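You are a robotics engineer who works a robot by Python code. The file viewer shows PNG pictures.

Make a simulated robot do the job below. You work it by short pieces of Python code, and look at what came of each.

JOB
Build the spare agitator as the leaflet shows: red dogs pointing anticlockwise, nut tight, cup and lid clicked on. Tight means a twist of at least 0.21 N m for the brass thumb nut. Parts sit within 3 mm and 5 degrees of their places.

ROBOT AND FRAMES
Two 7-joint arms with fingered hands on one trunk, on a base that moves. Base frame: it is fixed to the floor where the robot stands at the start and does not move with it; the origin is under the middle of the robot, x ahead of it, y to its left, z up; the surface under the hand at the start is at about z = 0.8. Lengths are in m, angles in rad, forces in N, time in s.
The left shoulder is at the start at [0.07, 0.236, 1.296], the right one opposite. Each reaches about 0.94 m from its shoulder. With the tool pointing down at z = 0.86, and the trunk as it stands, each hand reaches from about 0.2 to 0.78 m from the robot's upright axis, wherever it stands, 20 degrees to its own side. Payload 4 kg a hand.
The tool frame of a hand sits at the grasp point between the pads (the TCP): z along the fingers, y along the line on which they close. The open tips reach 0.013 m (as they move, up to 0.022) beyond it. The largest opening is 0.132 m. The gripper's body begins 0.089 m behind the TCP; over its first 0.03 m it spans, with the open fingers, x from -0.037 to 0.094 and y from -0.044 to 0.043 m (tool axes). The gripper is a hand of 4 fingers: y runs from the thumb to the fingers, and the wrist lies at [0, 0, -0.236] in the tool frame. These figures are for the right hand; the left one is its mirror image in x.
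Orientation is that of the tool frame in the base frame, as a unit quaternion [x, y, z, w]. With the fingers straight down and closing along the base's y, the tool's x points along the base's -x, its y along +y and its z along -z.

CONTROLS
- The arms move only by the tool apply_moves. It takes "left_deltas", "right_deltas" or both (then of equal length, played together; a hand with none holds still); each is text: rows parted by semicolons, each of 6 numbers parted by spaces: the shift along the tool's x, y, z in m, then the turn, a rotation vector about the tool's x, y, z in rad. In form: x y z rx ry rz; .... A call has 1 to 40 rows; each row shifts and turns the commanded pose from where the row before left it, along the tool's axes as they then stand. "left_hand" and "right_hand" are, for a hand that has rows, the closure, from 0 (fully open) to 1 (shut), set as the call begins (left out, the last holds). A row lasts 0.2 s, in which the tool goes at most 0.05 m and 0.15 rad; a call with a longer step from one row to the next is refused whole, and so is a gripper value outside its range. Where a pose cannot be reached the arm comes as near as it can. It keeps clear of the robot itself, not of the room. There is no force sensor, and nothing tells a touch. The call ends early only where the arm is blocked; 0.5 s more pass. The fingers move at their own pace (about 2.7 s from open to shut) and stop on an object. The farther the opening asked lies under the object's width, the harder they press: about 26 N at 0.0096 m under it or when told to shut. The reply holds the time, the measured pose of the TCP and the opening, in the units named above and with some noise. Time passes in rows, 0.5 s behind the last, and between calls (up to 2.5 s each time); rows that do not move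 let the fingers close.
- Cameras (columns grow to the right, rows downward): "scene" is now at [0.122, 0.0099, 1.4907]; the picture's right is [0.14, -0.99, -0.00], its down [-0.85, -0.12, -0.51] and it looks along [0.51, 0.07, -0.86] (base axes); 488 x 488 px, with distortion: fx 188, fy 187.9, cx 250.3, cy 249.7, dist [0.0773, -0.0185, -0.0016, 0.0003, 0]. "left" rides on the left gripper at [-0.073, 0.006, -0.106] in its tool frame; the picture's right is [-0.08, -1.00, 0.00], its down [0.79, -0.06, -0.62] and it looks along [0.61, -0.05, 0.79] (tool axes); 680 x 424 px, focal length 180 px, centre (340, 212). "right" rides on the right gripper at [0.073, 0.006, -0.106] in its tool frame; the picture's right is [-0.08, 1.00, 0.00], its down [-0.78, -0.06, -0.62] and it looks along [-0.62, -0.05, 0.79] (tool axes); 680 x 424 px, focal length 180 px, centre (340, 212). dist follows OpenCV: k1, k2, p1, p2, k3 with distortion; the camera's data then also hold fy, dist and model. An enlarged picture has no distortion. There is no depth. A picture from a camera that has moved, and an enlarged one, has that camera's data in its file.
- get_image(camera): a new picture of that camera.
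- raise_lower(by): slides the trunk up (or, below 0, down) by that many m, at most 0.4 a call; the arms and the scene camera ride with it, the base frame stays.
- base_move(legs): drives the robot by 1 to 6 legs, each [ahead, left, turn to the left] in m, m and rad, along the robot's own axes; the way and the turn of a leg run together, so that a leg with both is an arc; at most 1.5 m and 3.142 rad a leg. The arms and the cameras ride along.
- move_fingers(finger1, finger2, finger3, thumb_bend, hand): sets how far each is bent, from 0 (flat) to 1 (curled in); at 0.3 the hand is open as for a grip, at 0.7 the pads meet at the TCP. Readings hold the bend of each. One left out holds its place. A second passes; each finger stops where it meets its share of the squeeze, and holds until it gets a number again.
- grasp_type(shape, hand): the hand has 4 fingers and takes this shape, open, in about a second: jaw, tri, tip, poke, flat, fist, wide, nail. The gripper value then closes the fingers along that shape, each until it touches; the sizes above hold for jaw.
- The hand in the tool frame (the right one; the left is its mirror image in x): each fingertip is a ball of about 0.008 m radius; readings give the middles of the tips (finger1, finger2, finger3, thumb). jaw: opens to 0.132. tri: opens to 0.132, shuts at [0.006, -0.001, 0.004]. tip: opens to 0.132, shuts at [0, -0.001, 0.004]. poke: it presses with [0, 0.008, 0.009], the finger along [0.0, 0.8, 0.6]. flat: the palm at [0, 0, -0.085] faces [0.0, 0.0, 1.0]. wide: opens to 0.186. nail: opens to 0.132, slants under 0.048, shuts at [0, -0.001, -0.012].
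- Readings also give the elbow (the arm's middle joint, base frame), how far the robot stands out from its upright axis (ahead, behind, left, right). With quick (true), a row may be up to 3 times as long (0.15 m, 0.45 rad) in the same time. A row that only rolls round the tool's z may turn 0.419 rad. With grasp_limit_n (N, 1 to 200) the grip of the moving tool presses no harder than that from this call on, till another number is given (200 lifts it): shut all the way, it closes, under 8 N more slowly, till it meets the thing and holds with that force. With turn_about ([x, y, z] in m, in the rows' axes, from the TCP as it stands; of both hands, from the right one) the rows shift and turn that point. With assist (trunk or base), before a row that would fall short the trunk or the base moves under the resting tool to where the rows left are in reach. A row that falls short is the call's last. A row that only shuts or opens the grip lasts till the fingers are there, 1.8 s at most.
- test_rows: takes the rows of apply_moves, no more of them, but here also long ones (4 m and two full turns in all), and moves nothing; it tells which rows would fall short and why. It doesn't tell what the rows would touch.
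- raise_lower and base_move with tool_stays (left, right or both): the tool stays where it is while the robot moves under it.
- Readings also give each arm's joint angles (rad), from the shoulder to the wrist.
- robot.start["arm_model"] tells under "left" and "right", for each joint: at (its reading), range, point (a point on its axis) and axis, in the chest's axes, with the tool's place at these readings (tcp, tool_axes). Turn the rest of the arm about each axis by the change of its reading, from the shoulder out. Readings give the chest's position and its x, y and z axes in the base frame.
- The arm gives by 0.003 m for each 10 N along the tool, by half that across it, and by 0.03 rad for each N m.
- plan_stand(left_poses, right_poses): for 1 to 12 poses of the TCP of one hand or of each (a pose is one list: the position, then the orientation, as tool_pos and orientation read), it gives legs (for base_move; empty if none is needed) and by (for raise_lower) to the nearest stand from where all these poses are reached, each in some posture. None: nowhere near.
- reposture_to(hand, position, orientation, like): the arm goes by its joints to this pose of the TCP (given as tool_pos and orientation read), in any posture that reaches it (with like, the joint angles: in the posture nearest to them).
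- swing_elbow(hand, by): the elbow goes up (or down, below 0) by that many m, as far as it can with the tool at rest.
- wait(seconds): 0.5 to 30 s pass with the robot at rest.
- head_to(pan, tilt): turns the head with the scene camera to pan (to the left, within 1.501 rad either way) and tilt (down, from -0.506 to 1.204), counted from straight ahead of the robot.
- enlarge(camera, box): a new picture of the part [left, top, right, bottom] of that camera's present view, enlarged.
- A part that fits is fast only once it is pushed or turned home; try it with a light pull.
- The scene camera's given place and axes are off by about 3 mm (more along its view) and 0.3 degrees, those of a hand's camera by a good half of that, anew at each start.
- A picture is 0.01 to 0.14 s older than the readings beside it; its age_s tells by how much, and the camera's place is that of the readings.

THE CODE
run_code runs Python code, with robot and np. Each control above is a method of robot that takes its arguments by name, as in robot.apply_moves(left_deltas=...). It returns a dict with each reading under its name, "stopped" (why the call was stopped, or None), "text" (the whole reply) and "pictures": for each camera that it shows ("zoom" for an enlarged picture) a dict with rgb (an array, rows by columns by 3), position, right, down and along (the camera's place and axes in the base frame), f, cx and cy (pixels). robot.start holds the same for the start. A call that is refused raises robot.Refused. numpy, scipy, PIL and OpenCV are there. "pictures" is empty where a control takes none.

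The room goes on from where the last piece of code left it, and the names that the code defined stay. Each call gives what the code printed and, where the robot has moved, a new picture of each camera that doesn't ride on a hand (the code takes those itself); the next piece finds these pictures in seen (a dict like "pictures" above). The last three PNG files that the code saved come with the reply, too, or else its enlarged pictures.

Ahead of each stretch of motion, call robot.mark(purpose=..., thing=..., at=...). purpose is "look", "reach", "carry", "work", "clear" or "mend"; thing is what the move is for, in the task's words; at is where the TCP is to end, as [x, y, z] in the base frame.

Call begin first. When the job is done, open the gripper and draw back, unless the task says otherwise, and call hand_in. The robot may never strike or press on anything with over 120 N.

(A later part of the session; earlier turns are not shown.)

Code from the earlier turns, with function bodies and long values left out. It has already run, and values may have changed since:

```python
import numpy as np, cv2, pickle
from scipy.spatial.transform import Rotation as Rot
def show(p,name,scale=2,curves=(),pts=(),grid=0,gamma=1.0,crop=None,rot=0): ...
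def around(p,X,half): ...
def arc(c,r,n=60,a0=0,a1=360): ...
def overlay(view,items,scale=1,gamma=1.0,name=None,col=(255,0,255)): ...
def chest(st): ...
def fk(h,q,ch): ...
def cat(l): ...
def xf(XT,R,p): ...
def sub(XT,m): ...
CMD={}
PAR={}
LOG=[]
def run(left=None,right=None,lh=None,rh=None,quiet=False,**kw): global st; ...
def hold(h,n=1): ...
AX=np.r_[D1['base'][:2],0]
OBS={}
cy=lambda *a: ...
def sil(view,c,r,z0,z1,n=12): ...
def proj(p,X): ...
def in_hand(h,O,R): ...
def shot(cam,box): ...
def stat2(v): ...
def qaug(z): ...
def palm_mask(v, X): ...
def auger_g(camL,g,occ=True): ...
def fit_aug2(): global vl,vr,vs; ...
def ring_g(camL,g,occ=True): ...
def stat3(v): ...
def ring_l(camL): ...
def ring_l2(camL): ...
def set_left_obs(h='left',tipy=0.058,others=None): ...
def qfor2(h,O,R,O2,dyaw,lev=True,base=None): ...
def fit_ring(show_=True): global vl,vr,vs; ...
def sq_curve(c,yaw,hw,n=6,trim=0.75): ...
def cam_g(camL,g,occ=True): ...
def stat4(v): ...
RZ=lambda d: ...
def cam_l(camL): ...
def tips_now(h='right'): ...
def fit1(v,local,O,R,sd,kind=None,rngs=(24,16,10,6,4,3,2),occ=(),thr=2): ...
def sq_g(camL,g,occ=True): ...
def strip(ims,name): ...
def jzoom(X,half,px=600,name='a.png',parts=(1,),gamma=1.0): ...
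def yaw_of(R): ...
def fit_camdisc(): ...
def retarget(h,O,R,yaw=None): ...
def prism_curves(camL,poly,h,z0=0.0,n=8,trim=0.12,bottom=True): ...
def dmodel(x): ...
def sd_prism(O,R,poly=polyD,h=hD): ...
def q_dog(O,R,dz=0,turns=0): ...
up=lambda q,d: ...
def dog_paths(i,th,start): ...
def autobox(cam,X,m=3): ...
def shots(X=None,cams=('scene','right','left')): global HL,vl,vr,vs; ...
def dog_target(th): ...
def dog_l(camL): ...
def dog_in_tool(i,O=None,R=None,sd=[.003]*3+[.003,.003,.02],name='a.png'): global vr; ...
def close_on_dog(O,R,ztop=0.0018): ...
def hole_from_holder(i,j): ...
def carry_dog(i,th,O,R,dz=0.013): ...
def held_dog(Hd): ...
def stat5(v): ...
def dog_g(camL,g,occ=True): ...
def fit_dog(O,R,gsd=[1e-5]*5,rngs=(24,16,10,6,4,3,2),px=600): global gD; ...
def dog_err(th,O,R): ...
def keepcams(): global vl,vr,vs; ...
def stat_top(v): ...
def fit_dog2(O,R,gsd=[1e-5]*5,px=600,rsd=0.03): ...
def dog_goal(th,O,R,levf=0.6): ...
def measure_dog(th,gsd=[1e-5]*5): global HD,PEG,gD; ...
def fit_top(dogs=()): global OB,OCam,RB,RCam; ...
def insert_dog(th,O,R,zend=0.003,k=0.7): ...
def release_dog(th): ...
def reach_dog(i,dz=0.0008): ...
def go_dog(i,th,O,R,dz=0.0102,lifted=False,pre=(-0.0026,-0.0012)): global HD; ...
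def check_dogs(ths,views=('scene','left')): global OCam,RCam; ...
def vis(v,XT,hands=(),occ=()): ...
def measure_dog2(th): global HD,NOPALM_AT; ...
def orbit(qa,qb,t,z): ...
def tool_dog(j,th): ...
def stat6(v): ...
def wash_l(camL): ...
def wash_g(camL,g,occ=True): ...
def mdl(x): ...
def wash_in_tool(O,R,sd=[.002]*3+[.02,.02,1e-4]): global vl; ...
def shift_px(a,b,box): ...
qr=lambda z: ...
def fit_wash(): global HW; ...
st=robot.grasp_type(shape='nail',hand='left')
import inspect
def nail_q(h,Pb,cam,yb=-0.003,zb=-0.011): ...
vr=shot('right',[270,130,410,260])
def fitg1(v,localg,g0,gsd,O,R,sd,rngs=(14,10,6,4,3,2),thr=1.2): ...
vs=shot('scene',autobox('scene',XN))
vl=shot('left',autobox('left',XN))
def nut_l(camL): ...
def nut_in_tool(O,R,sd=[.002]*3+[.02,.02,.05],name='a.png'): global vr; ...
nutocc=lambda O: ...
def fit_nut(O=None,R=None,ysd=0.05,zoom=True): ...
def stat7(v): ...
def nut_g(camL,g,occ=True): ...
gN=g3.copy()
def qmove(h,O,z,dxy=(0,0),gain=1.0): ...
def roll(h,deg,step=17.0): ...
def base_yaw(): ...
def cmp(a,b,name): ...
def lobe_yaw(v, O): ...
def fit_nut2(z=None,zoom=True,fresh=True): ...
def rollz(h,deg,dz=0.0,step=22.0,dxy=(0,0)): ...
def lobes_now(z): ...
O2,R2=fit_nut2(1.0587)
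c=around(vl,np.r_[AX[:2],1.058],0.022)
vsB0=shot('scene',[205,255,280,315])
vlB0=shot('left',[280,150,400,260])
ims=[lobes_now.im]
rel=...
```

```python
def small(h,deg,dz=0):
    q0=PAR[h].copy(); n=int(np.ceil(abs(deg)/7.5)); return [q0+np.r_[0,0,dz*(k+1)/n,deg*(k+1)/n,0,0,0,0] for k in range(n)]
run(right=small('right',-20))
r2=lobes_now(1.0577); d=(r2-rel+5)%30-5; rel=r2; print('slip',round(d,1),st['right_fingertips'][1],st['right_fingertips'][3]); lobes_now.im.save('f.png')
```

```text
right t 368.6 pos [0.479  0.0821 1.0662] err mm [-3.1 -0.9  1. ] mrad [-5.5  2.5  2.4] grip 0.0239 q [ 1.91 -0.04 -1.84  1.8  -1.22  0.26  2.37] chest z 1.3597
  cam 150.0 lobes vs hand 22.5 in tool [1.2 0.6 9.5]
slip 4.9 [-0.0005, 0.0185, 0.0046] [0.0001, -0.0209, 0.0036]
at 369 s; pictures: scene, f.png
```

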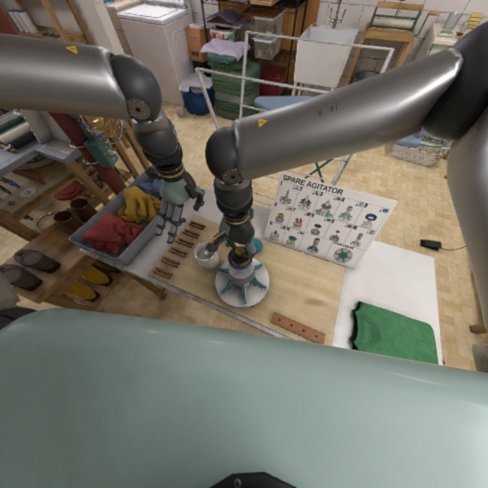

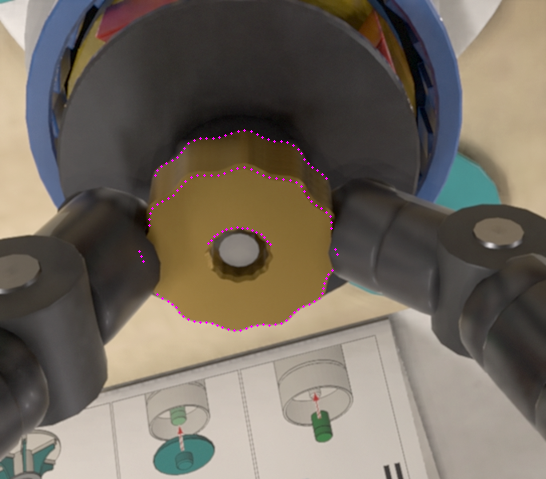

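```python
run(right=small('right',-20))
r2=lobes_now(1.0577); d=(r2-rel+5)%30-5; rel=r2; print('slip',round(d,1),st['right_fingertips'][1],st['right_fingertips'][3]); lobes_now.im.save('g.png')
vsB=shot('scene',[205,255,280,315]); vlB=shot('left',[280,150,400,260])
strip([cmp(vsB0,vsB,''),cmp(vlB0,vlB,'')],'h.png')
```

```text
right t 369.6 pos [0.4788 0.0821 1.0663] err mm [-3.3 -0.9  1.1] mrad [-2.8  4.6  2.4] grip 0.0239 q [ 1.87 -0.04 -1.82  1.8  -1.26  0.23  2.71] chest z 1.3622
  cam 130.0 lobes vs hand 0.3 in tool [ 0.9  0.5 10. ]
slip 7.8 [-0.0005, 0.0185, 0.0046] [0.0001, -0.0209, 0.0036]
at 370 s; pictures: scene, g.png, h.png
```

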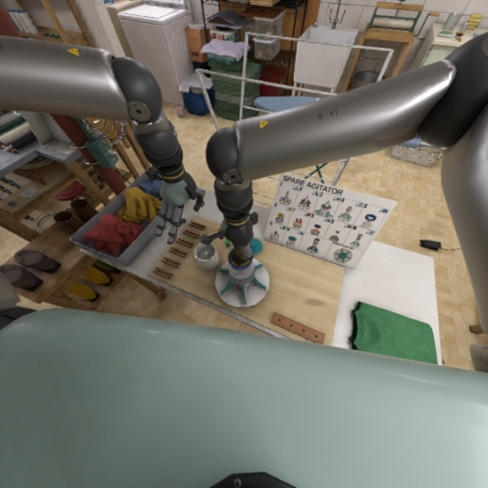

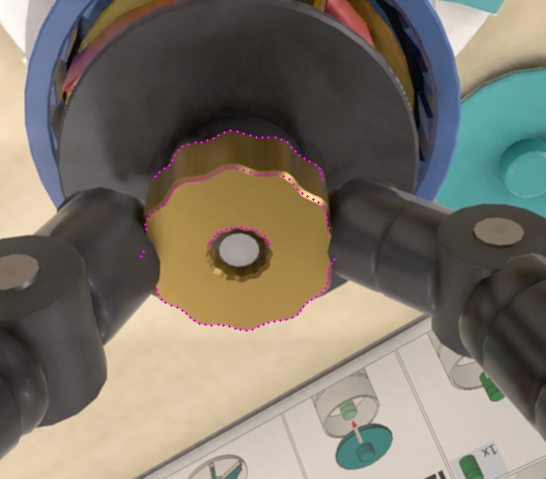

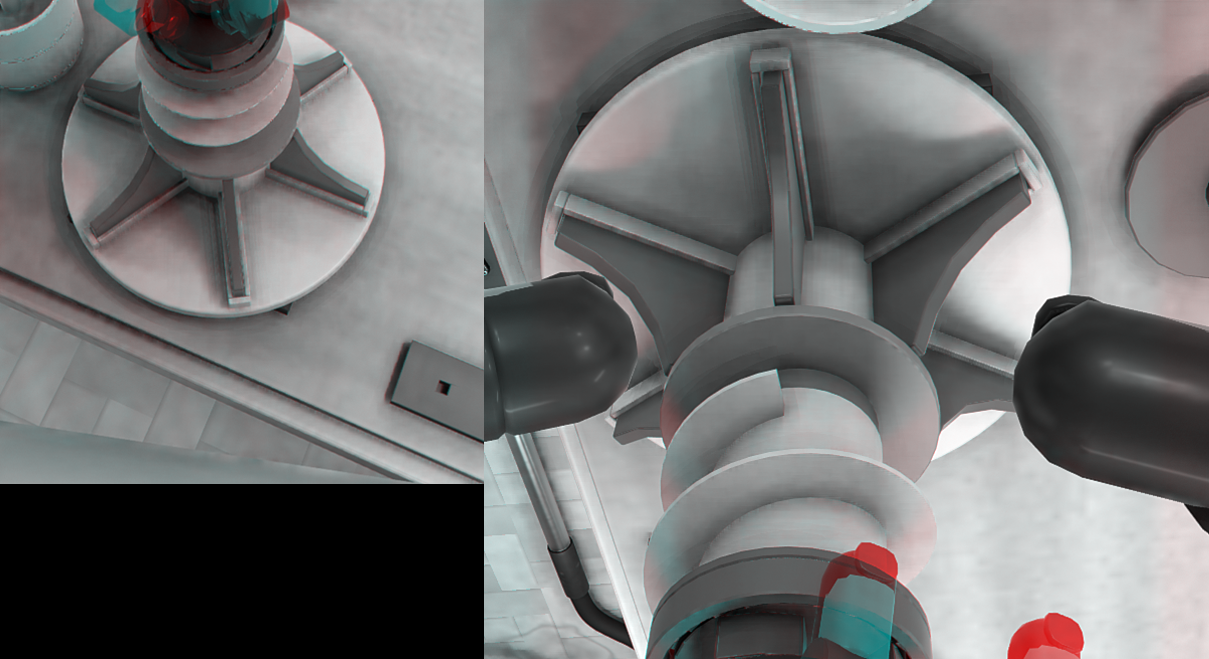

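```python
run(right=hold('right',1),rh=0.70)
r0=lobes_now(1.0577); w0=(r0+PAR['right'][3])%30; print('world lobes after release',w0, 'before',(rel+130)%30)
run(right=rollz('right',170,0.0002,step=20))
O2,R2=fit_nut2(1.0577)
run(right=hold('right',1),rh=1.0,grasp_limit_n=22)
print(st['right_fingertips'])
rel=lobes_now(1.0577); ims=[lobes_now.im]; log=[]
for i in range(2):
    run(right=small('right',-20))
    r2=lobes_now(1.0577); d=(r2-rel+5)%30-5; rel=r2; ims.append(lobes_now.im); print('  slip',round(d,1),st['right_fingertips'][1],st['right_fingertips'][3])
    if d>16: break
strip(ims[-3:],'e2.png')
```

```text
right t 371.3 pos [0.4802 0.0818 1.0651] err mm [-1.9 -1.2 -0.1] mrad [-3.7  2.8  2.4] grip 0.0399 q [ 1.87 -0.04 -1.82  1.8  -1.26  0.23  2.71] chest z 1.3632
  cam 130.0 lobes vs hand 1.7 in tool [ 0.4 -0.3  9.4]
world lobes after release 11.676939880398692 before 10.309829806189953
right t 373.8 pos [0.4797 0.0814 1.0653] err mm [-2.4 -1.6 -0.1] mrad [-3.9 -1.3  0.6] grip 0.0399 q [ 2.2  -0.16 -2.13  1.87 -0.78  0.42 -0.08] chest z 1.3611
  n 664 of 1335 med|e| 0.17 inl 0.98
  part d mm [0.14 0.09 0.17] mrad [-2.8 -3.9 -3.9] sd [0.06 0.07 0.06 2.87 3.39 5.25]
  cam scene [-0.2  0.2 -0.1  0.3  0.8 -0.3]
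  cam right [ 0.1  1.6  0.1  5.2 -2.1  2.5]
  cam left [-0.3 -1.1  0.4  3.1  2.8  2.6]
  g mm [14.99 14.12 11.28  4.98] sd [0. 0. 0. 0.]
nut [   0.04   -0.   1058.19] [-0.004  0.003  1.   ] lobes at 11.8 vs hand 11.8
right t 375.3 pos [0.4797 0.0817 1.0647] err mm [-2.4 -1.3 -0.7] mrad [-4.6  1.4 -2.1] grip 0.0249 q [ 2.2  -0.16 -2.13  1.86 -0.78  0.42 -0.08] chest z 1.361
[[0.0236, 0.0927, -0.0045], [0.0003, 0.0195, 0.0051], [-0.0224, 0.0884, -0.002], [0.0006, -0.0214, 0.0028]]
  cam 300.0 lobes vs hand 25.9 in tool [ 0.4  0.9 10.2]
right t 376.3 pos [0.4801 0.0819 1.0648] err mm [-2.  -1.1 -0.6] mrad [0.6 5.7 4.8] grip 0.0246 q [ 2.15 -0.13 -2.08  1.86 -0.86  0.4   0.23] chest z 1.361
  cam 280.0 lobes vs hand 0.2 in tool [2.1 1.3 9.6]
  slip 4.4 [-0.0001, 0.019, 0.0058] [0.0001, -0.0197, 0.0037]
right t 377.2 pos [0.4803 0.0814 1.0647] err mm [-1.8 -1.6 -0.7] mrad [-6.1  4.9  8.3] grip 0.0245 q [ 2.11 -0.11 -2.05  1.84 -0.92  0.38  0.55] chest z 1.3608
  cam 260.0 lobes vs hand 12.7 in tool [1.  1.1 9.7]
  slip 12.4 [-0.0001, 0.019, 0.0058] [0.0001, -0.0197, 0.0037]
at 377 s; pictures: scene, a.png, e2.png
```

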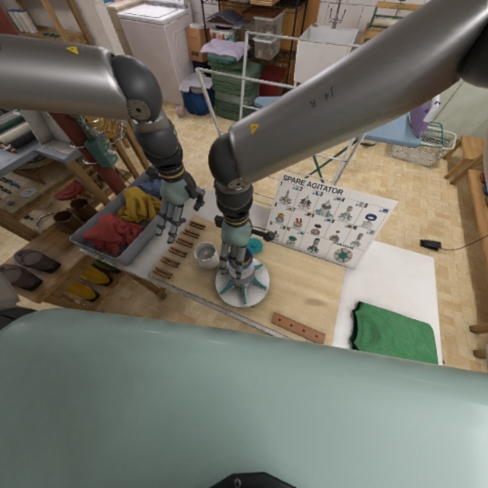

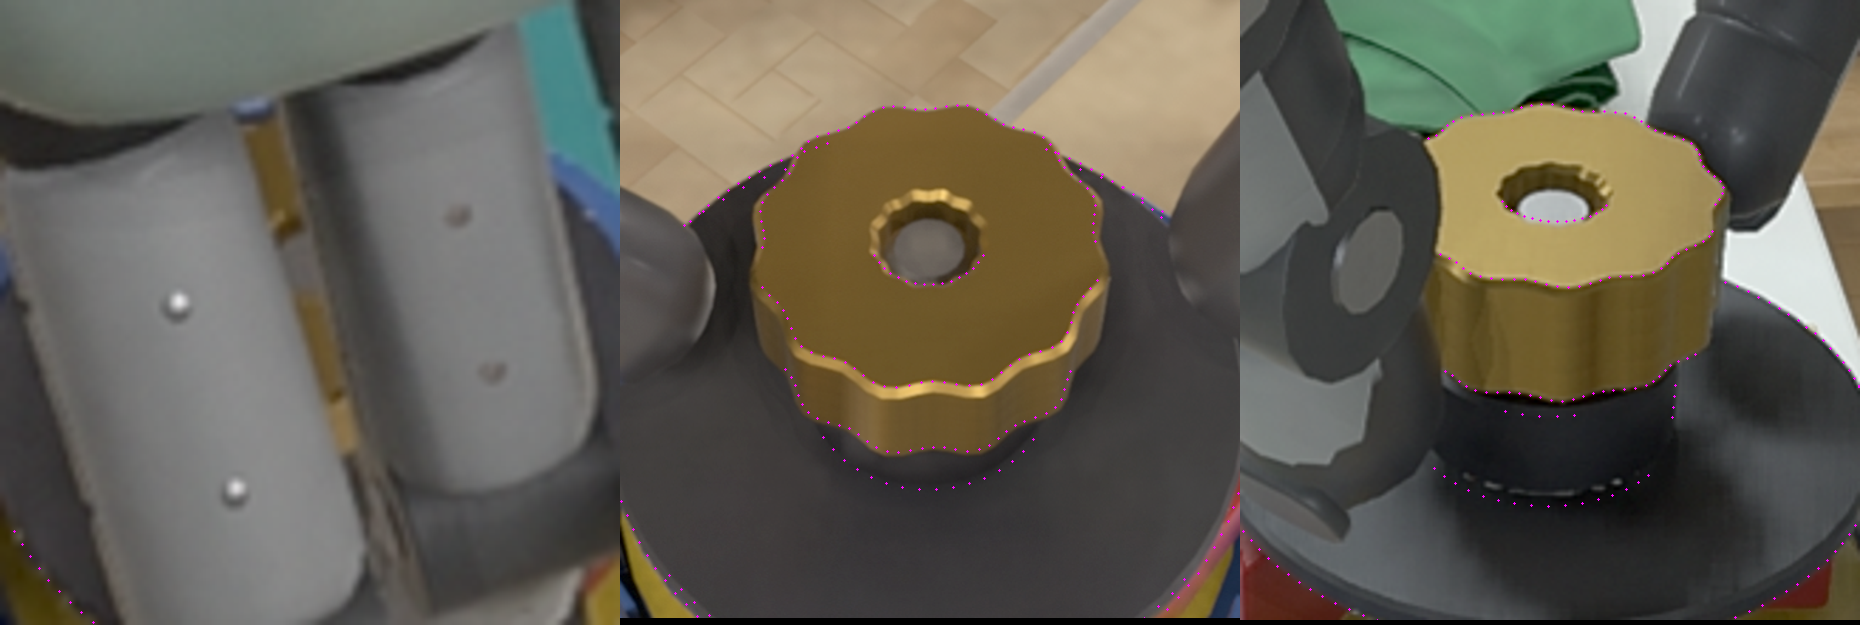

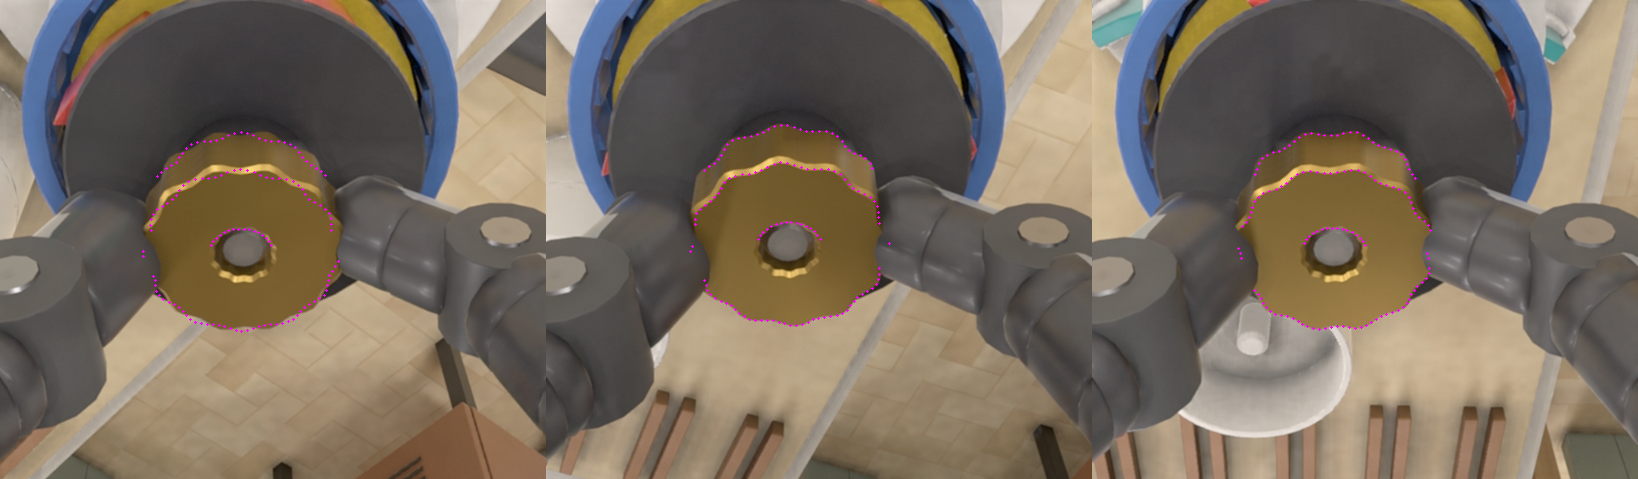

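```python
def lobes_now(z,guess=None):
    v=shot('right',[290,150,390,250]); O=np.array([AX[0]+0.0005,AX[1],z])
    g=np.array([(gN[0]+gN[1])/2]*2+list(gN[2:]))
    import io,contextlib, scipy.ndimage as ndi
    res=[]
    with contextlib.redirect_stdout(io.StringIO()):
        Oa,Ra=fit1(v,lambda c:nut_g(c,g)[0],O,np.eye(3),[.003,.003,.001,.002,.002,1e-4],thr=1.2,rngs=(30,20,14,10,6))
        I=np.asarray(v['rgb'],float); Gm=np.sqrt(sum(ndi.gaussian_gradient_magnitude(I[...,k],1.2)**2 for k in range(3)))
        for y in (0,7.5,15,22.5):
            Ob,Rb=fit1(v,nut_l,Oa,RZ(y),[.001,.001,.001,.01,.01,.1],thr=1.2,rngs=(6,4,3,2)); uv=proj(v,fit1.m[0])
            res.append((np.sqrt(ndi.map_coordinates(Gm,[uv[:,1],uv[:,0]],order=1)).mean(),Ob,Rb,fit1.m))
    s,Ob,Rb,m=max(res,key=lambda r:r[0])
    w=yaw_of(Rb)%30
    print('  cam',PAR['right'][3],'world lobes',round(w,1),'in tool',(in_hand('right',Ob,Rb)[0]*1000).round(1),'scores',[round(r[0],2) for r in res])
    lobes_now.im=overlay(v,[m],scale=0.8,gamma=0.7); return w
w=lobes_now(1.058); ims=[]
print(st['right_joint angles'])
run(right=hold('right',1),rh=1.0,grasp_limit_n=200)
print(st['right_fingertips'],st['right_joint angles']); w=lobes_now(1.058); ims.append(lobes_now.im)
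for i in range(2):
    run(right=small('right',-20))
    w2=lobes_now(1.058); d=(w-w2+5)%30-5; w=w2; ims.append(lobes_now.im); print('  nut advanced',round(d,1),st['right_fingertips'][1],st['right_fingertips'][3])
    if d<2: break
strip(ims[-3:],'e3.png')
```

```text
cam 260.0 world lobes 2.6 in tool [0.9 1.  9.8] scores [np.float64(3.59), np.float64(3.03), np.float64(2.39), np.float64(2.62)]
[2.112, -0.113, -2.051, 1.845, -0.915, 0.382, 0.553]
right t 377.5 pos [0.4803 0.0814 1.0647] err mm [-1.8 -1.6 -0.7] mrad [-3.   7.5  9.9] grip 0.0244 q [ 2.11 -0.11 -2.05  1.84 -0.92  0.38  0.55] chest z 1.3608
[[0.0231, 0.0783, 0.0032], [-0.0001, 0.019, 0.0058], [-0.0229, 0.0776, 0.0036], [0.0001, -0.0197, 0.0037]] [2.112, -0.113, -2.051, 1.845, -0.915, 0.384, 0.552]
  cam 260.0 world lobes 3.8 in tool [1.1 1.  9.7] scores [np.float64(3.15), np.float64(3.64), np.float64(2.38), np.float64(2.58)]
right t 378.6 pos [0.4802 0.0818 1.0649] err mm [-1.9 -1.2 -0.5] mrad [-2.7  0.9 11.4] grip 0.0244 q [ 2.08 -0.1  -2.02  1.84 -0.96  0.36  0.88] chest z 1.3606
  cam 240.0 world lobes 19.5 in tool [2.  0.5 9.7] scores [np.float64(2.47), np.float64(2.22), np.float64(3.27), np.float64(3.31)]
  nut advanced 14.4 [-0.0001, 0.019, 0.0058] [0.0001, -0.0197, 0.0037]
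right t 379.5 pos [0.4824 0.0848 1.0675] err mm [0.3 1.8 2.1] mrad [0.8 2.9 4.9] grip 0.0229 q [ 2.03 -0.08 -1.97  1.83 -1.03  0.33  1.21] chest z 1.3609
  cam 220.0 world lobes 19.6 in tool [ 2.4 -0.6 10.5] scores [np.float64(1.5), np.float64(1.71), np.float64(1.66), np.float64(1.85)]
  nut advanced -0.1 [-0.0005, 0.0161, 0.0042] [0.0001, -0.0197, 0.0037]
at 380 s; pictures: scene, e3.png
```

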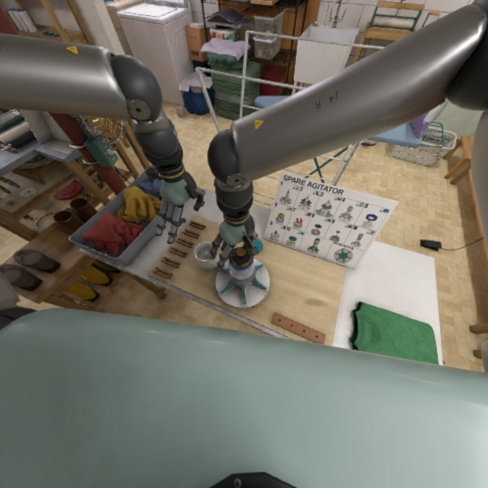

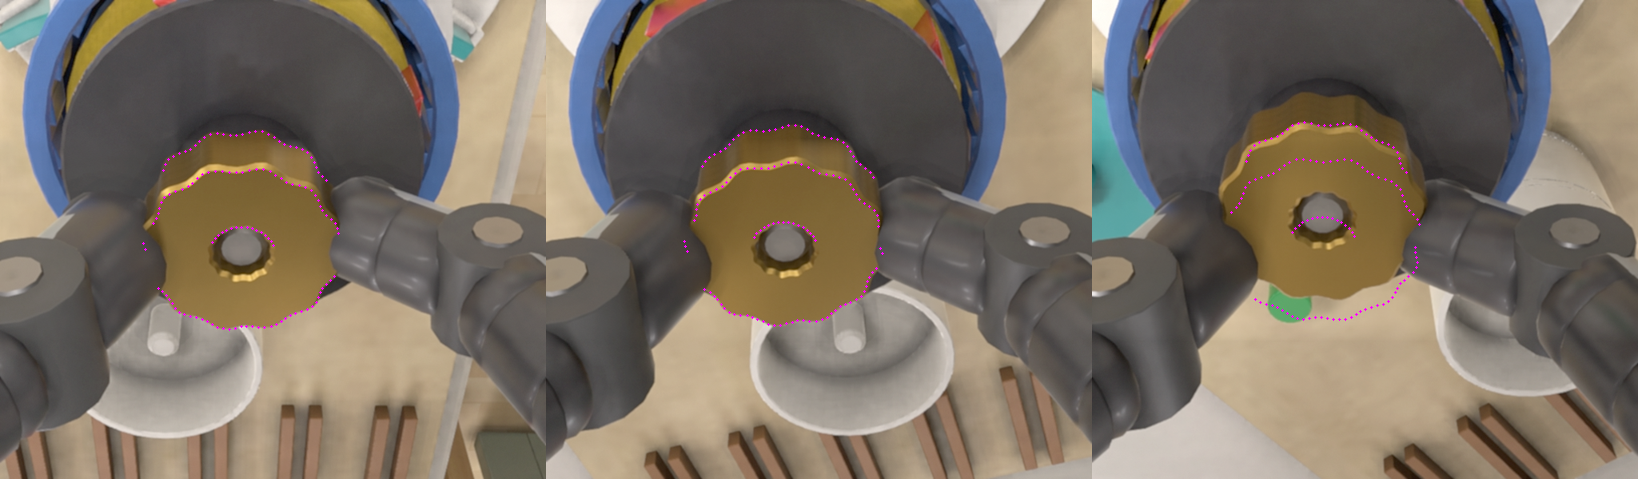

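```python
ja=np.array(st['right_joint angles']); vr_t=shot('right',[200,60,480,260])
run(right=hold('right',1),rh=0.66)
print(np.array(st['right_joint angles'])-ja, st['right_fingertips'])
O2,R2=fit_nut2(1.058); w=lobes_now(1.058)
vsB=shot('scene',[205,255,280,315]); vlB=shot('left',[280,150,400,260])
strip([cmp(vsB0,vsB,''),cmp(vlB0,vlB,'')],'h2.png')
```

```text
right t 381.2 pos [0.4779 0.0824 1.0675] err mm [-4.2 -0.6  2.1] mrad [1.3 7.3 1.1] grip 0.047 q [ 2.03 -0.08 -1.97  1.83 -1.04  0.34  1.21] chest z 1.359
[-0.001 -0.002 -0.002  0.002 -0.002  0.004  0.003] [[0.0228, 0.1, -0.0089], [0.0, 0.0298, 0.0051], [-0.023, 0.0993, -0.0102], [-0.0008, -0.0325, 0.0028]]
  n 765 of 1593 med|e| 0.20 inl 0.95
  part d mm [-0.11 -0.15  0.04] mrad [ 0.2  3.6 51. ] sd [0.06 0.06 0.06 3.21 3.58 6.07]
  cam scene [-0.6  0.7 -1.2  1.9  0.9 -5.6]
  cam right [ 0.5  0.5 -0.1  2.8  1.6  1.1]
  cam left [-0.4 -1.5  0.7  2.6  3.3  3. ]
  g mm [14.99 14.12 11.28  4.98] sd [0. 0. 0. 0.]
nut [  -0.06   -0.03 1058.16] [ 0.004 -0.     1.   ] lobes at 16.9 vs hand 6.9
  cam 220.0 world lobes 17.0 in tool [2.  0.1 9.3] scores [np.float64(2.12), np.float64(2.42), np.float64(3.45), np.float64(2.71)]
at 381 s; pictures: scene, a.png, h2.png
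```

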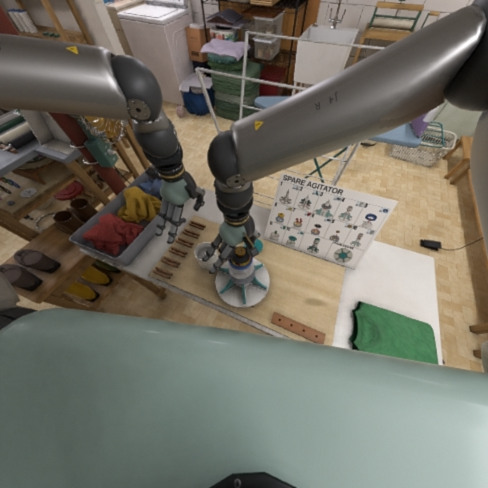

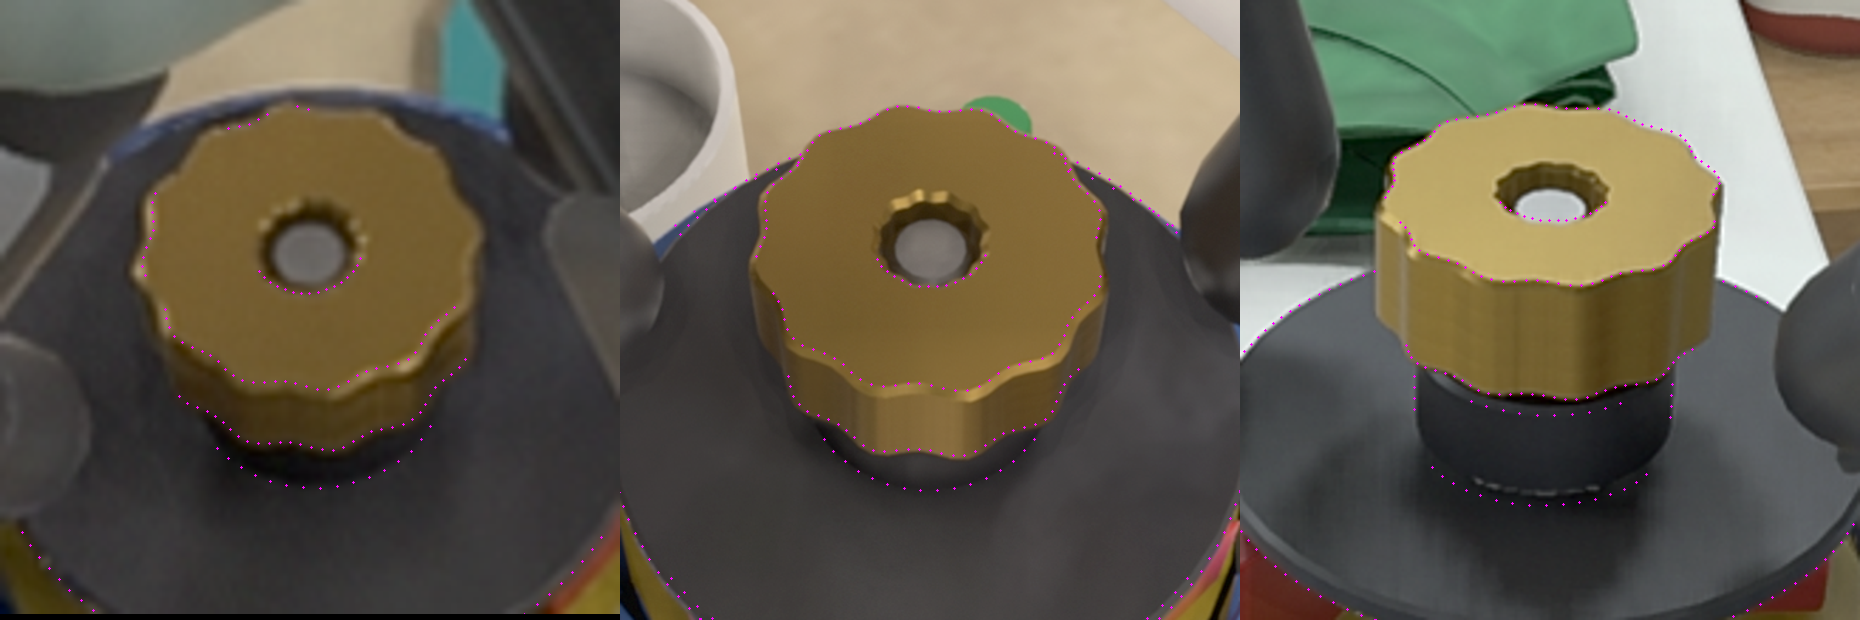

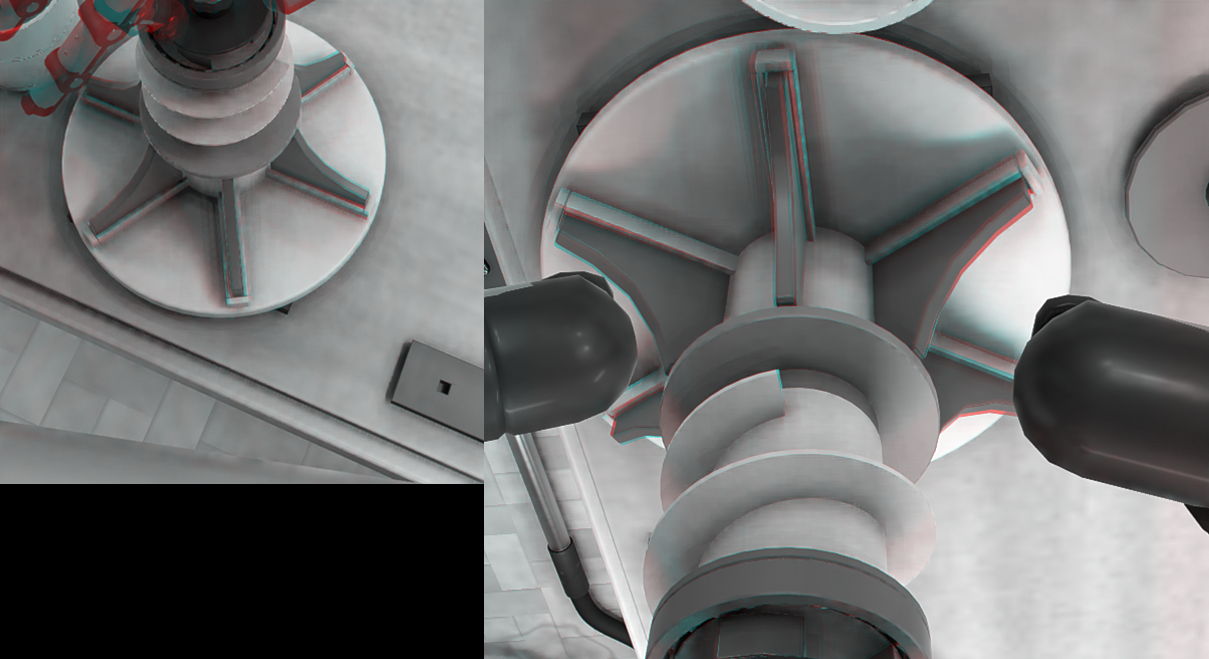

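```python
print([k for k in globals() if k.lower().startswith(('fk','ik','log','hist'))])
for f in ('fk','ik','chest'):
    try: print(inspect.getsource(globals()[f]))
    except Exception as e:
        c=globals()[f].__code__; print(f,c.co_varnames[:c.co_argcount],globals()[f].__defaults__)
print(st['chest axes'],st['chest position'])
r=fk('right',np.array(st['right_joint angles']),chest(st)); print(r[0],r[1])
```

```text
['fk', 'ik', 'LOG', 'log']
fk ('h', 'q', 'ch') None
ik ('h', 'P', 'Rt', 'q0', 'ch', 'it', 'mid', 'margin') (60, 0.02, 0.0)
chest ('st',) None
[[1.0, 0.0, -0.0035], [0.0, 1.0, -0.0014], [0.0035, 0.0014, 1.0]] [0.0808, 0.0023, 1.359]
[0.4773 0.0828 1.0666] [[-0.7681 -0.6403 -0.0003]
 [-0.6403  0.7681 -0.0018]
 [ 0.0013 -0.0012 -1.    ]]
at 381 s; pictures: none, as the robot has not moved
```

```python
print(len(LOG),type(LOG[-1])); 
x=LOG[-1]
print(x if not isinstance(x,dict) else {k:v for k,v in x.items() if k not in('pictures','text')})
```

```text
168 <class 'tuple'>
({'left': (array([0.5579, 0.2458, 1.1073]), array([[-0.4226, -0.9063,  0.006 ],
       [-0.9063,  0.4226,  0.    ],
       [-0.0025, -0.0054, -1.    ]])), 'right': (array([0.4821, 0.083 , 1.0654]), array([[-0.7693, -0.6388,  0.0029],
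       [-0.6388,  0.7693, -0.0008],
       [-0.0017, -0.0025, -1.    ]]))}, {'stopped': None, 'text': "time_s: 381.2\nleft_tool_pos: [0.5555, 0.2466, 1.1082]\nleft_orientation: [-0.537, 0.844, 0.0, 0.003]\nleft_grip_width: 0.0401\nleft_shape: nail\nleft_bend: [0.02, 0.62, 0.0, 0.44]\nleft_fingertips: [[-0.0226, 0.0998, -0.0093], [0.0, 0.0283, -0.0113], [0.0231, 0.1028, -0.0114], [-0.0004, -0.0297, -0.0116]]\nleft_joint angles: [2.155, 0.777, -2.145, 2.032, -1.264, 0.29, -0.826]\nleft_elbow: [0.374, 0.4592, 1.494]\nright_tool_pos: [0.4779, 0.0824, 1.0675]\nright_orientation: [-0.34, 0.94, 0.001, -0.002]\nright_grip_width: 0.047\nright_shape: tip\nright_bend: [0.03, 0.57, 0.03, 0.56]\nright_fingertips: [[0.0228, 0.1, -0.0089], [0.0, 0.0298, 0.0051], [-0.023, 0.0993, -0.0102], [-0.0008, -0.0325, 0.0028]]\nright_joint angles: [2.032, -0.077, -1.969, 1.833, -1.037, 0.337, 1.213]\nright_elbow: [0.4591, -0.1816, 1.5009]\nright joints allow a turn about the tool's z of: [1.92, -2.967]\ntrunk travel left (down, up): [-0.84, 0.1]\nrobot x, y, heading: [0.0719, 0.0001, -0.002]\nstands out: [0.556, 0.288, 0.542, 0.295]\nchest position: [0.0808, 0.0023, 1.359]\nchest axes: [[1.0, 0.0, -0.0035], [0.0, 1.0, -0.0014], [0.0035, 0.0014, 1.0]]\nhead pan, tilt: [0.138, 1.03]", 'time_s': 381.2, 'left_tool_pos': [0.5555, 0.2466, 1.1082], 'left_orientation': [-0.537, 0.844, 0.0, 0.003], 'left_grip_width': 0.0401, 'left_shape': 'nail', 'left_bend': [0.02, 0.62, 0.0, 0.44], 'left_fingertips': [[-0.0226, 0.0998, -0.0093], [0.0, 0.0283, -0.0113], [0.0231, 0.1028, -0.0114], [-0.0004, -0.0297, -0.0116]], 'left_joint angles': [2.155, 0.777, -2.145, 2.032, -1.264, 0.29, -0.826], 'left_elbow': [0.374, 0.4592, 1.494], 'right_tool_pos': [0.4779, 0.0824, 1.0675], 'right_orientation': [-0.34, 0.94, 0.001,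 -0.002], 'right_grip_width': 0.047, 'right_shape': 'tip', 'right_bend': [0.03, 0.57, 0.03, 0.56], 'right_fingertips': [[0.0228, 0.1, -0.0089], [0.0, 0.0298, 0.0051], [-0.023, 0.0993, -0.0102], [-0.0008, -0.0325, 0.0028]], 'right_joint angles': [2.032, -0.077, -1.969, 1.833, -1.037, 0.337, 1.213], 'right_elbow': [0.4591, -0.1816, 1.5009], "right joints allow a turn about the tool's z of": [1.92, -2.967], 'trunk travel left (down, up)': [-0.84, 0.1], 'robot x, y, heading': [0.0719, 0.0001, -0.002], 'stands out': [0.556, 0.288, 0.542, 0.295], 'chest position': [0.0808, 0.0023, 1.359], 'chest axes': [[1.0, 0.0, -0.0035], [0.0, 1.0, -0.0014], [0.0035, 0.0014, 1.0]], 'head pan, tilt': [0.138, 1.03]})
at 381 s; pictures: none, as the robot has not moved
```

```python
for cmd,s in LOG[-42:]:
    if 'right_joint angles' not in s: continue
    P,Rc=cmd['right']; Rm=Rot.from_quat(s['right_orientation']).as_matrix(); f=fk('right',np.array(s['right_joint angles']),chest(s))
    e1=Rot.from_matrix(Rm@Rc.T).as_rotvec()*1000; e2=Rot.from_matrix(f[1]@Rc.T).as_rotvec()*1000
    cam=np.degrees(np.arctan2(Rc[1,0],Rc[0,0]))%360
    print('%6.1f cam %5.1f grip %.4f | yaw: reading %5.1f joints %5.1f diff %5.1f | pos read-fk'%(s['time_s'],cam,s['right_grip_width'],e1[2],e2[2],e1[2]-e2[2]),((np.array(s['right_tool_pos'])-f[0])*1000).round(1),'fk-cmd',((f[0]-P)*1000).round(1))
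```

```text
307.3 cam 355.7 grip 0.0268 | yaw: reading   0.9 joints   0.1 diff   0.8 | pos read-fk [ 2.6  1.1 -2. ] fk-cmd [-5.1 -1.   2.5]
 308.6 cam 355.7 grip 0.0267 | yaw: reading   0.9 joints  -0.1 diff   1.0 | pos read-fk [ 3.3  0.6 -0.8] fk-cmd [-6.3  0.2  3.1]
 313.0 cam  89.7 grip 0.0267 | yaw: reading   2.3 joints   1.3 diff   1.0 | pos read-fk [ 4.9 -0.5 -2.4] fk-cmd [-6.1 -0.1  4. ]
 313.7 cam  89.7 grip 0.0267 | yaw: reading   2.3 joints   2.7 diff  -0.4 | pos read-fk [ 2.9 -1.4 -3.3] fk-cmd [-5.4 -0.4  4.8]
 314.4 cam  89.7 grip 0.0267 | yaw: reading   2.3 joints   1.7 diff   0.6 | pos read-fk [ 5.1 -0.2 -1.2] fk-cmd [-6.1  0.1  4.3]
 315.0 cam  89.7 grip 0.0265 | yaw: reading   2.3 joints   1.3 diff   1.1 | pos read-fk [ 3.6 -0.9 -3.1] fk-cmd [-5.1 -0.2  4.2]
 315.7 cam  89.7 grip 0.0267 | yaw: reading   2.3 joints   0.9 diff   1.4 | pos read-fk [ 4.8 -1.4 -4.1] fk-cmd [-5.7  0.6  6.4]
 317.8 cam 329.7 grip 0.0268 | yaw: reading   2.9 joints   1.1 diff   1.8 | pos read-fk [ 3.8  0.3 -2.1] fk-cmd [-4.5 -2.3  5.6]
 320.7 cam 129.7 grip 0.0266 | yaw: reading  -2.1 joints  -3.1 diff   1.0 | pos read-fk [ 4.2 -0.9 -1.4] fk-cmd [-5.4 -0.5  3.3]
 322.2 cam 129.7 grip 0.0405 | yaw: reading   1.5 joints   2.8 diff  -1.3 | pos read-fk [ 3.5  0.6 -1.8] fk-cmd [-6.5 -1.1  2.9]
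 325.9 cam  89.7 grip 0.0413 | yaw: reading   6.6 joints   8.2 diff  -1.6 | pos read-fk [ 4.3 -0.2 -1.7] fk-cmd [-6.7 -0.3  3.7]
 327.3 cam  89.7 grip 0.0257 | yaw: reading   2.3 joints   2.3 diff   0.0 | pos read-fk [ 2.8  0.3 -1.8] fk-cmd [-4.8  0.1  2.7]
 331.2 cam 134.7 grip 0.0245 | yaw: reading   0.2 joints  -0.2 diff   0.4 | pos read-fk [ 2.   1.9 -1.6] fk-cmd [-4.6 -0.4  2.9]
 332.9 cam 134.7 grip 0.0402 | yaw: reading   4.6 joints   1.6 diff   3.0 | pos read-fk [ 3.   2.1 -0.6] fk-cmd [-5.6 -1.   2. ]
 336.8 cam  79.7 grip 0.0402 | yaw: reading   5.5 joints   6.1 diff  -0.6 | pos read-fk [ 4.   0.4 -2.4] fk-cmd [-7.  -0.6  2.6]
 338.3 cam  79.7 grip 0.0245 | yaw: reading   2.7 joints   2.1 diff   0.6 | pos read-fk [ 3.8  1.  -0.2] fk-cmd [-6.2 -0.6  2.2]
 342.3 cam 121.7 grip 0.0247 | yaw: reading  -0.3 joints  -0.2 diff  -0.1 | pos read-fk [ 5.7  0.7 -2.4] fk-cmd [-6.3 -1.   3.5]
 344.0 cam 121.7 grip 0.0397 | yaw: reading   2.5 joints   2.7 diff  -0.2 | pos read-fk [ 6.5  0.6 -2.1] fk-cmd [-6.7 -1.1  3.4]
 347.8 cam  59.7 grip 0.0399 | yaw: reading   2.4 joints   0.3 diff   2.1 | pos read-fk [ 3.6  1.  -0.6] fk-cmd [-6.8 -2.   3.3]
 349.3 cam  59.7 grip 0.0259 | yaw: reading  -2.0 joints  -2.2 diff   0.2 | pos read-fk [ 3.1  1.6 -1.6] fk-cmd [-5.8 -1.7  3.1]
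 351.1 cam 319.7 grip 0.0259 | yaw: reading  -0.9 joints  -1.0 diff   0.1 | pos read-fk [ 4.   0.4 -2.8] fk-cmd [-6.2 -1.3  3.7]
 353.0 cam 219.7 grip 0.0257 | yaw: reading  -7.8 joints  -7.7 diff  -0.1 | pos read-fk [ 2.1  0.2 -2.3] fk-cmd [-5.9 -2.4  3.1]
 354.8 cam 119.7 grip 0.0258 | yaw: reading  -6.5 joints  -5.7 diff  -0.8 | pos read-fk [ 2.4  1.1 -1.7] fk-cmd [-5.5 -1.3  2.5]
 356.3 cam 119.7 grip 0.0397 | yaw: reading  -2.1 joints  -0.9 diff  -1.2 | pos read-fk [ 3.3 -0.3 -1.2] fk-cmd [-5.8 -0.9  2.4]
 360.2 cam  59.7 grip 0.0397 | yaw: reading  -2.0 joints  -1.2 diff  -0.8 | pos read-fk [ 3.5 -0.3 -1.5] fk-cmd [-6.5 -1.1  2.5]
 361.7 cam  59.7 grip 0.0252 | yaw: reading  -6.5 joints  -4.8 diff  -1.7 | pos read-fk [ 2.7 -0.7 -1.9] fk-cmd [-5.5 -0.7  2.6]
 362.9 cam   9.7 grip 0.0250 | yaw: reading  -5.3 joints  -5.3 diff   0.0 | pos read-fk [ 2.7  0.2 -1.6] fk-cmd [-5.1 -1.7  2.3]
 364.0 cam 319.7 grip 0.0248 | yaw: reading  -3.5 joints  -5.4 diff   1.9 | pos read-fk [ 3.6  0.4 -1.6] fk-cmd [-4.9 -0.6  2.9]
 365.2 cam 269.7 grip 0.0244 | yaw: reading  -0.5 joints  -1.8 diff   1.3 | pos read-fk [ 3.   0.  -2.2] fk-cmd [-4.3 -0.7  3.5]
 366.4 cam 219.7 grip 0.0241 | yaw: reading  -1.4 joints  -0.3 diff  -1.1 | pos read-fk [ 2.4  0.6 -1.3] fk-cmd [-5.7 -1.7  2.5]
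 367.6 cam 169.7 grip 0.0235 | yaw: reading  -0.6 joints  -0.6 diff   0.0 | pos read-fk [ 2.1  0.8 -1.6] fk-cmd [-5.5 -1.5  2.6]
 368.6 cam 149.7 grip 0.0239 | yaw: reading   2.4 joints   4.7 diff  -2.3 | pos read-fk [ 2.1  0.9 -1.1] fk-cmd [-5.2 -1.8  2.1]
 369.6 cam 129.7 grip 0.0239 | yaw: reading   2.4 joints   2.3 diff   0.1 | pos read-fk [ 2.1 -0.4 -1.4] fk-cmd [-5.4 -0.4  2.5]
 371.3 cam 129.7 grip 0.0399 | yaw: reading   2.4 joints   0.2 diff   2.1 | pos read-fk [ 1.6  0.  -3.5] fk-cmd [-3.5 -1.2  3.4]
 373.8 cam 299.7 grip 0.0399 | yaw: reading   0.6 joints   0.5 diff   0.1 | pos read-fk [ 3.7  0.  -2.8] fk-cmd [-6.1 -1.6  2.7]
 375.3 cam 299.7 grip 0.0249 | yaw: reading  -2.1 joints  -1.7 diff  -0.4 | pos read-fk [ 3.  -0.4 -3.2] fk-cmd [-5.4 -0.9  2.5]
 376.3 cam 279.7 grip 0.0246 | yaw: reading   4.8 joints   3.1 diff   1.7 | pos read-fk [ 3.7 -0.5 -3.5] fk-cmd [-5.7 -0.5  2.9]
 377.2 cam 259.7 grip 0.0245 | yaw: reading   8.3 joints   8.2 diff   0.1 | pos read-fk [ 3.6 -0.5 -3. ] fk-cmd [-5.4 -1.   2.3]
 377.5 cam 259.7 grip 0.0244 | yaw: reading   9.9 joints   9.2 diff   0.6 | pos read-fk [ 4.3 -0.4 -3. ] fk-cmd [-6.1 -1.2  2.3]
 378.6 cam 239.7 grip 0.0244 | yaw: reading  11.4 joints  10.0 diff   1.4 | pos read-fk [ 4.1 -0.6 -3. ] fk-cmd [-6.  -0.6  2.5]
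 379.5 cam 219.7 grip 0.0229 | yaw: reading   4.9 joints   3.2 diff   1.7 | pos read-fk [ 2.6 -1.2 -1.8] fk-cmd [-2.3  3.   3.9]
 381.2 cam 219.7 grip 0.0470 | yaw: reading   1.1 joints   2.0 diff  -0.8 | pos read-fk [ 0.6 -0.4  0.9] fk-cmd [-4.8 -0.2  1.2]
at 381 s; pictures: none, as the robot has not moved
```

```python
q0=PAR['right'].copy(); Rt=CMD['right'][1]; d=Rt@np.array([0.0030,0.0002,0.0008])
qa=q0.copy(); qa[:3]+=d
run(right=[qa,qa],rh=1.0,grasp_limit_n=200)
if st['right_grip_width']>0.027: run(right=hold('right',1))
w=lobes_now(1.058); ims=[lobes_now.im]
def lag():
    cmd,s=LOG[-1]; P,Rc=cmd['right']; Rm=Rot.from_quat(s['right_orientation']).as_matrix(); f=fk('right',np.array(s['right_joint angles']),chest(s))
    print('  lag mrad',round(Rot.from_matrix(Rm@Rc.T).as_rotvec()[2]*1000,1),round(Rot.from_matrix(f[1]@Rc.T).as_rotvec()[2]*1000,1),'fk-cmd',((f[0]-P)*1000).round(1))
lag()
run(right=small('right',-22)); lag()
w2=lobes_now(1.058); ims.append(lobes_now.im); print('nut advanced',round((w-w2+5)%30-5,1))
strip(ims,'e4.png')
vlB2=shot('left',[280,150,400,260]); cmp(vlB,vlB2,'').save('h3.png')
```

```text
right t 382.1 pos [0.4774 0.0814 1.0662] err mm [-2.3  0.2  1.6] mrad [1.3 7.3 1.1] grip 0.0322 q [ 2.03 -0.07 -1.97  1.84 -1.04  0.33  1.22] chest z 1.359
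right t 383.1 pos [0.4771 0.0809 1.0657] err mm [-2.6 -0.3  1.1] mrad [ 1.3  7.3 -1.4] grip 0.0261 q [ 2.03 -0.07 -1.97  1.84 -1.04  0.33  1.22] chest z 1.359
  cam 220.0 world lobes 17.4 in tool [-1.5 -0.2  8.4] scores [np.float64(2.19), np.float64(2.74), np.float64(3.66), np.float64(2.76)]
  lag mrad -1.4 1.1 fk-cmd [-4.9 -0.1  1.2]
right t 384.1 pos [0.4777 0.0813 1.0658] err mm [-2.   0.1  1.2] mrad [0.5 4.8 8.5] grip 0.0254 q [ 2.   -0.06 -1.93  1.84 -1.09  0.31  1.58] chest z 1.3619
  lag mrad 8.5 8.0 fk-cmd [-4.6 -0.7  3.5]
  cam 198.0 world lobes 15.6 in tool [-1.1  0.4  8.6] scores [np.float64(2.09), np.float64(2.63), np.float64(3.82), np.float64(2.78)]
nut advanced 1.7
at 384 s; pictures: scene, e4.png, h3.png
```

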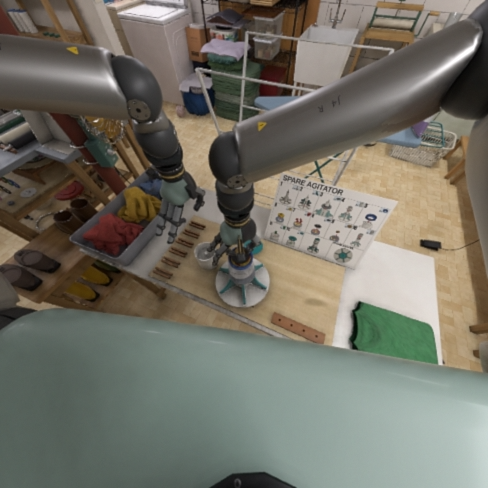

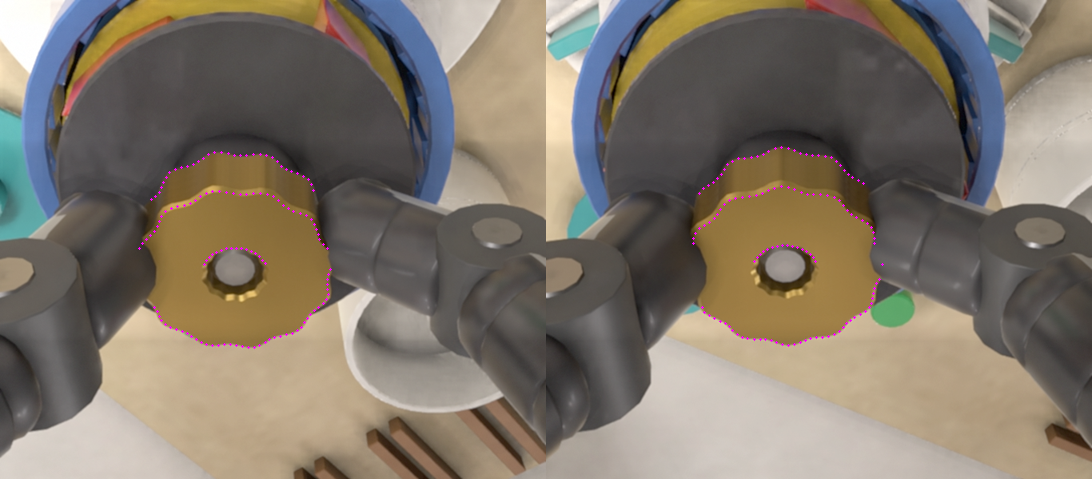

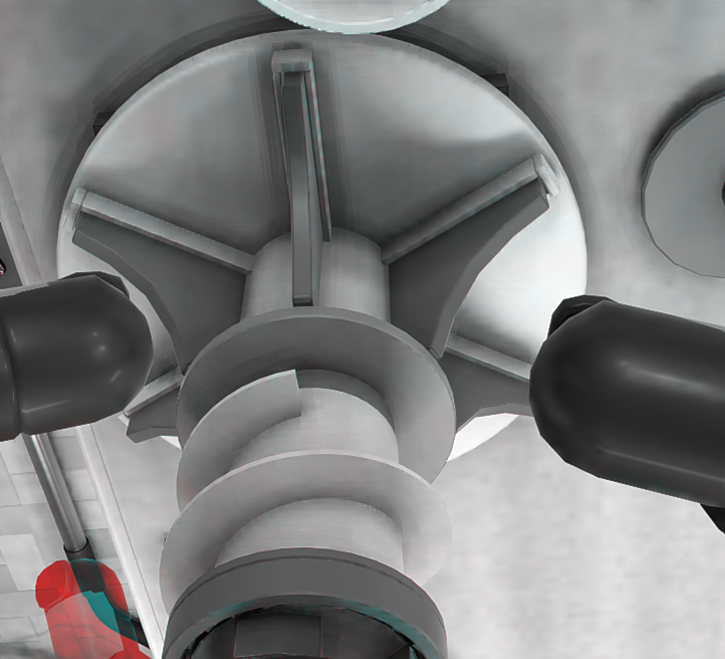

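```python
robot.mark(purpose='clear',thing='brass thumb nut',at=[0.583,-0.065,1.16])
run(right=hold('right',1),rh=0.66); lag()
print('world lobes',lobes_now(1.058))
OBS['pnut']=cy(AX[:2],0.015,1.055,1.0696)
robot.mark(purpose='reach',thing='white cup',at=[0.5565,0.2452,0.872])
st=robot.grasp_type(shape='jaw',hand='left'); print(st['left_fingertips'],st['left_grip_width'])
OCup=np.array([0.5565,0.2452,0.8135])
XC=np.array([OCup+[a,b,z] for a in(-.055,.055) for b in (-.055,.055) for z in (0,0.09)])
shots(XC)
def cup_g(camL,g,occ=True):
    ro,ri,h,zf,rp,zp=g; v=dict(position=camL); nd=np.degrees(np.arctan2(camL[1],camL[0])); D=np.hypot(*camL[:2])
    a=np.degrees(np.arccos(min(1,ro/D)))-4 if D>ro*1.1 else 10
    l=[arc([0,0,h],ro,80),arc([0,0,h],ri,60),arc([0,0,0],ro,50,nd-a,nd+a),sil(v,np.zeros(3),ro,0.003,h-0.003,20),arc([0,0,zf],ri,30,nd+110,nd+250),arc([0,0,zp],rp,16),arc([0,0,zf],rp,8,nd-70,nd+70)]
    XT=cat(l)
    if not occ: return XT,None
    X=XT[0]; inner=(X[:,2]<h-0.002)&(np.hypot(X[:,0],X[:,1])<ri+0.0005)
    t=(h-X[:,2])/(camL[2]-X[:,2]); Pr=X+(camL-X)*t[:,None]
    return XT,~inner|(np.hypot(Pr[:,0],Pr[:,1])<ri-0.002)
gU=np.array([0.044,0.0404,0.0879,0.046,0.006,0.0715])
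ims=[]
for v in (vs,vl,vr):
    c=around(v,OCup+[0,0,0.045],0.07); L,m=cup_g(v['position']-OCup,gU); im=overlay(c,[xf(sub(L,m),np.eye(3),OCup)],scale=640/c['rgb'].shape[1]); ims.append(im if v is vs else im.rotate(180))
strip(ims,'c1.png')
```

```text
right t 385.5 pos [0.4775 0.0809 1.0658] err mm [-2.2 -0.3  1.2] mrad [0.2 6.8 2.2] grip 0.0462 q [ 2.   -0.06 -1.93  1.84 -1.09  0.31  1.58] chest z 1.3618
  lag mrad 2.2 0.9 fk-cmd [-4.  -0.6  3.7]
  cam 198.0 world lobes 16.9 in tool [-0.9  0.5  8.8] scores [np.float64(2.04), np.float64(2.7), np.float64(3.75), np.float64(3.01)]
world lobes 16.890988902677375
[[-0.0224, 0.0762, 0.0038], [-0.0001, 0.069, 0.0057], [0.022, 0.0756, 0.0043], [0.0001, -0.0722, 0.004]] 0.1308
at 386 s; pictures: scene, c1.png
```

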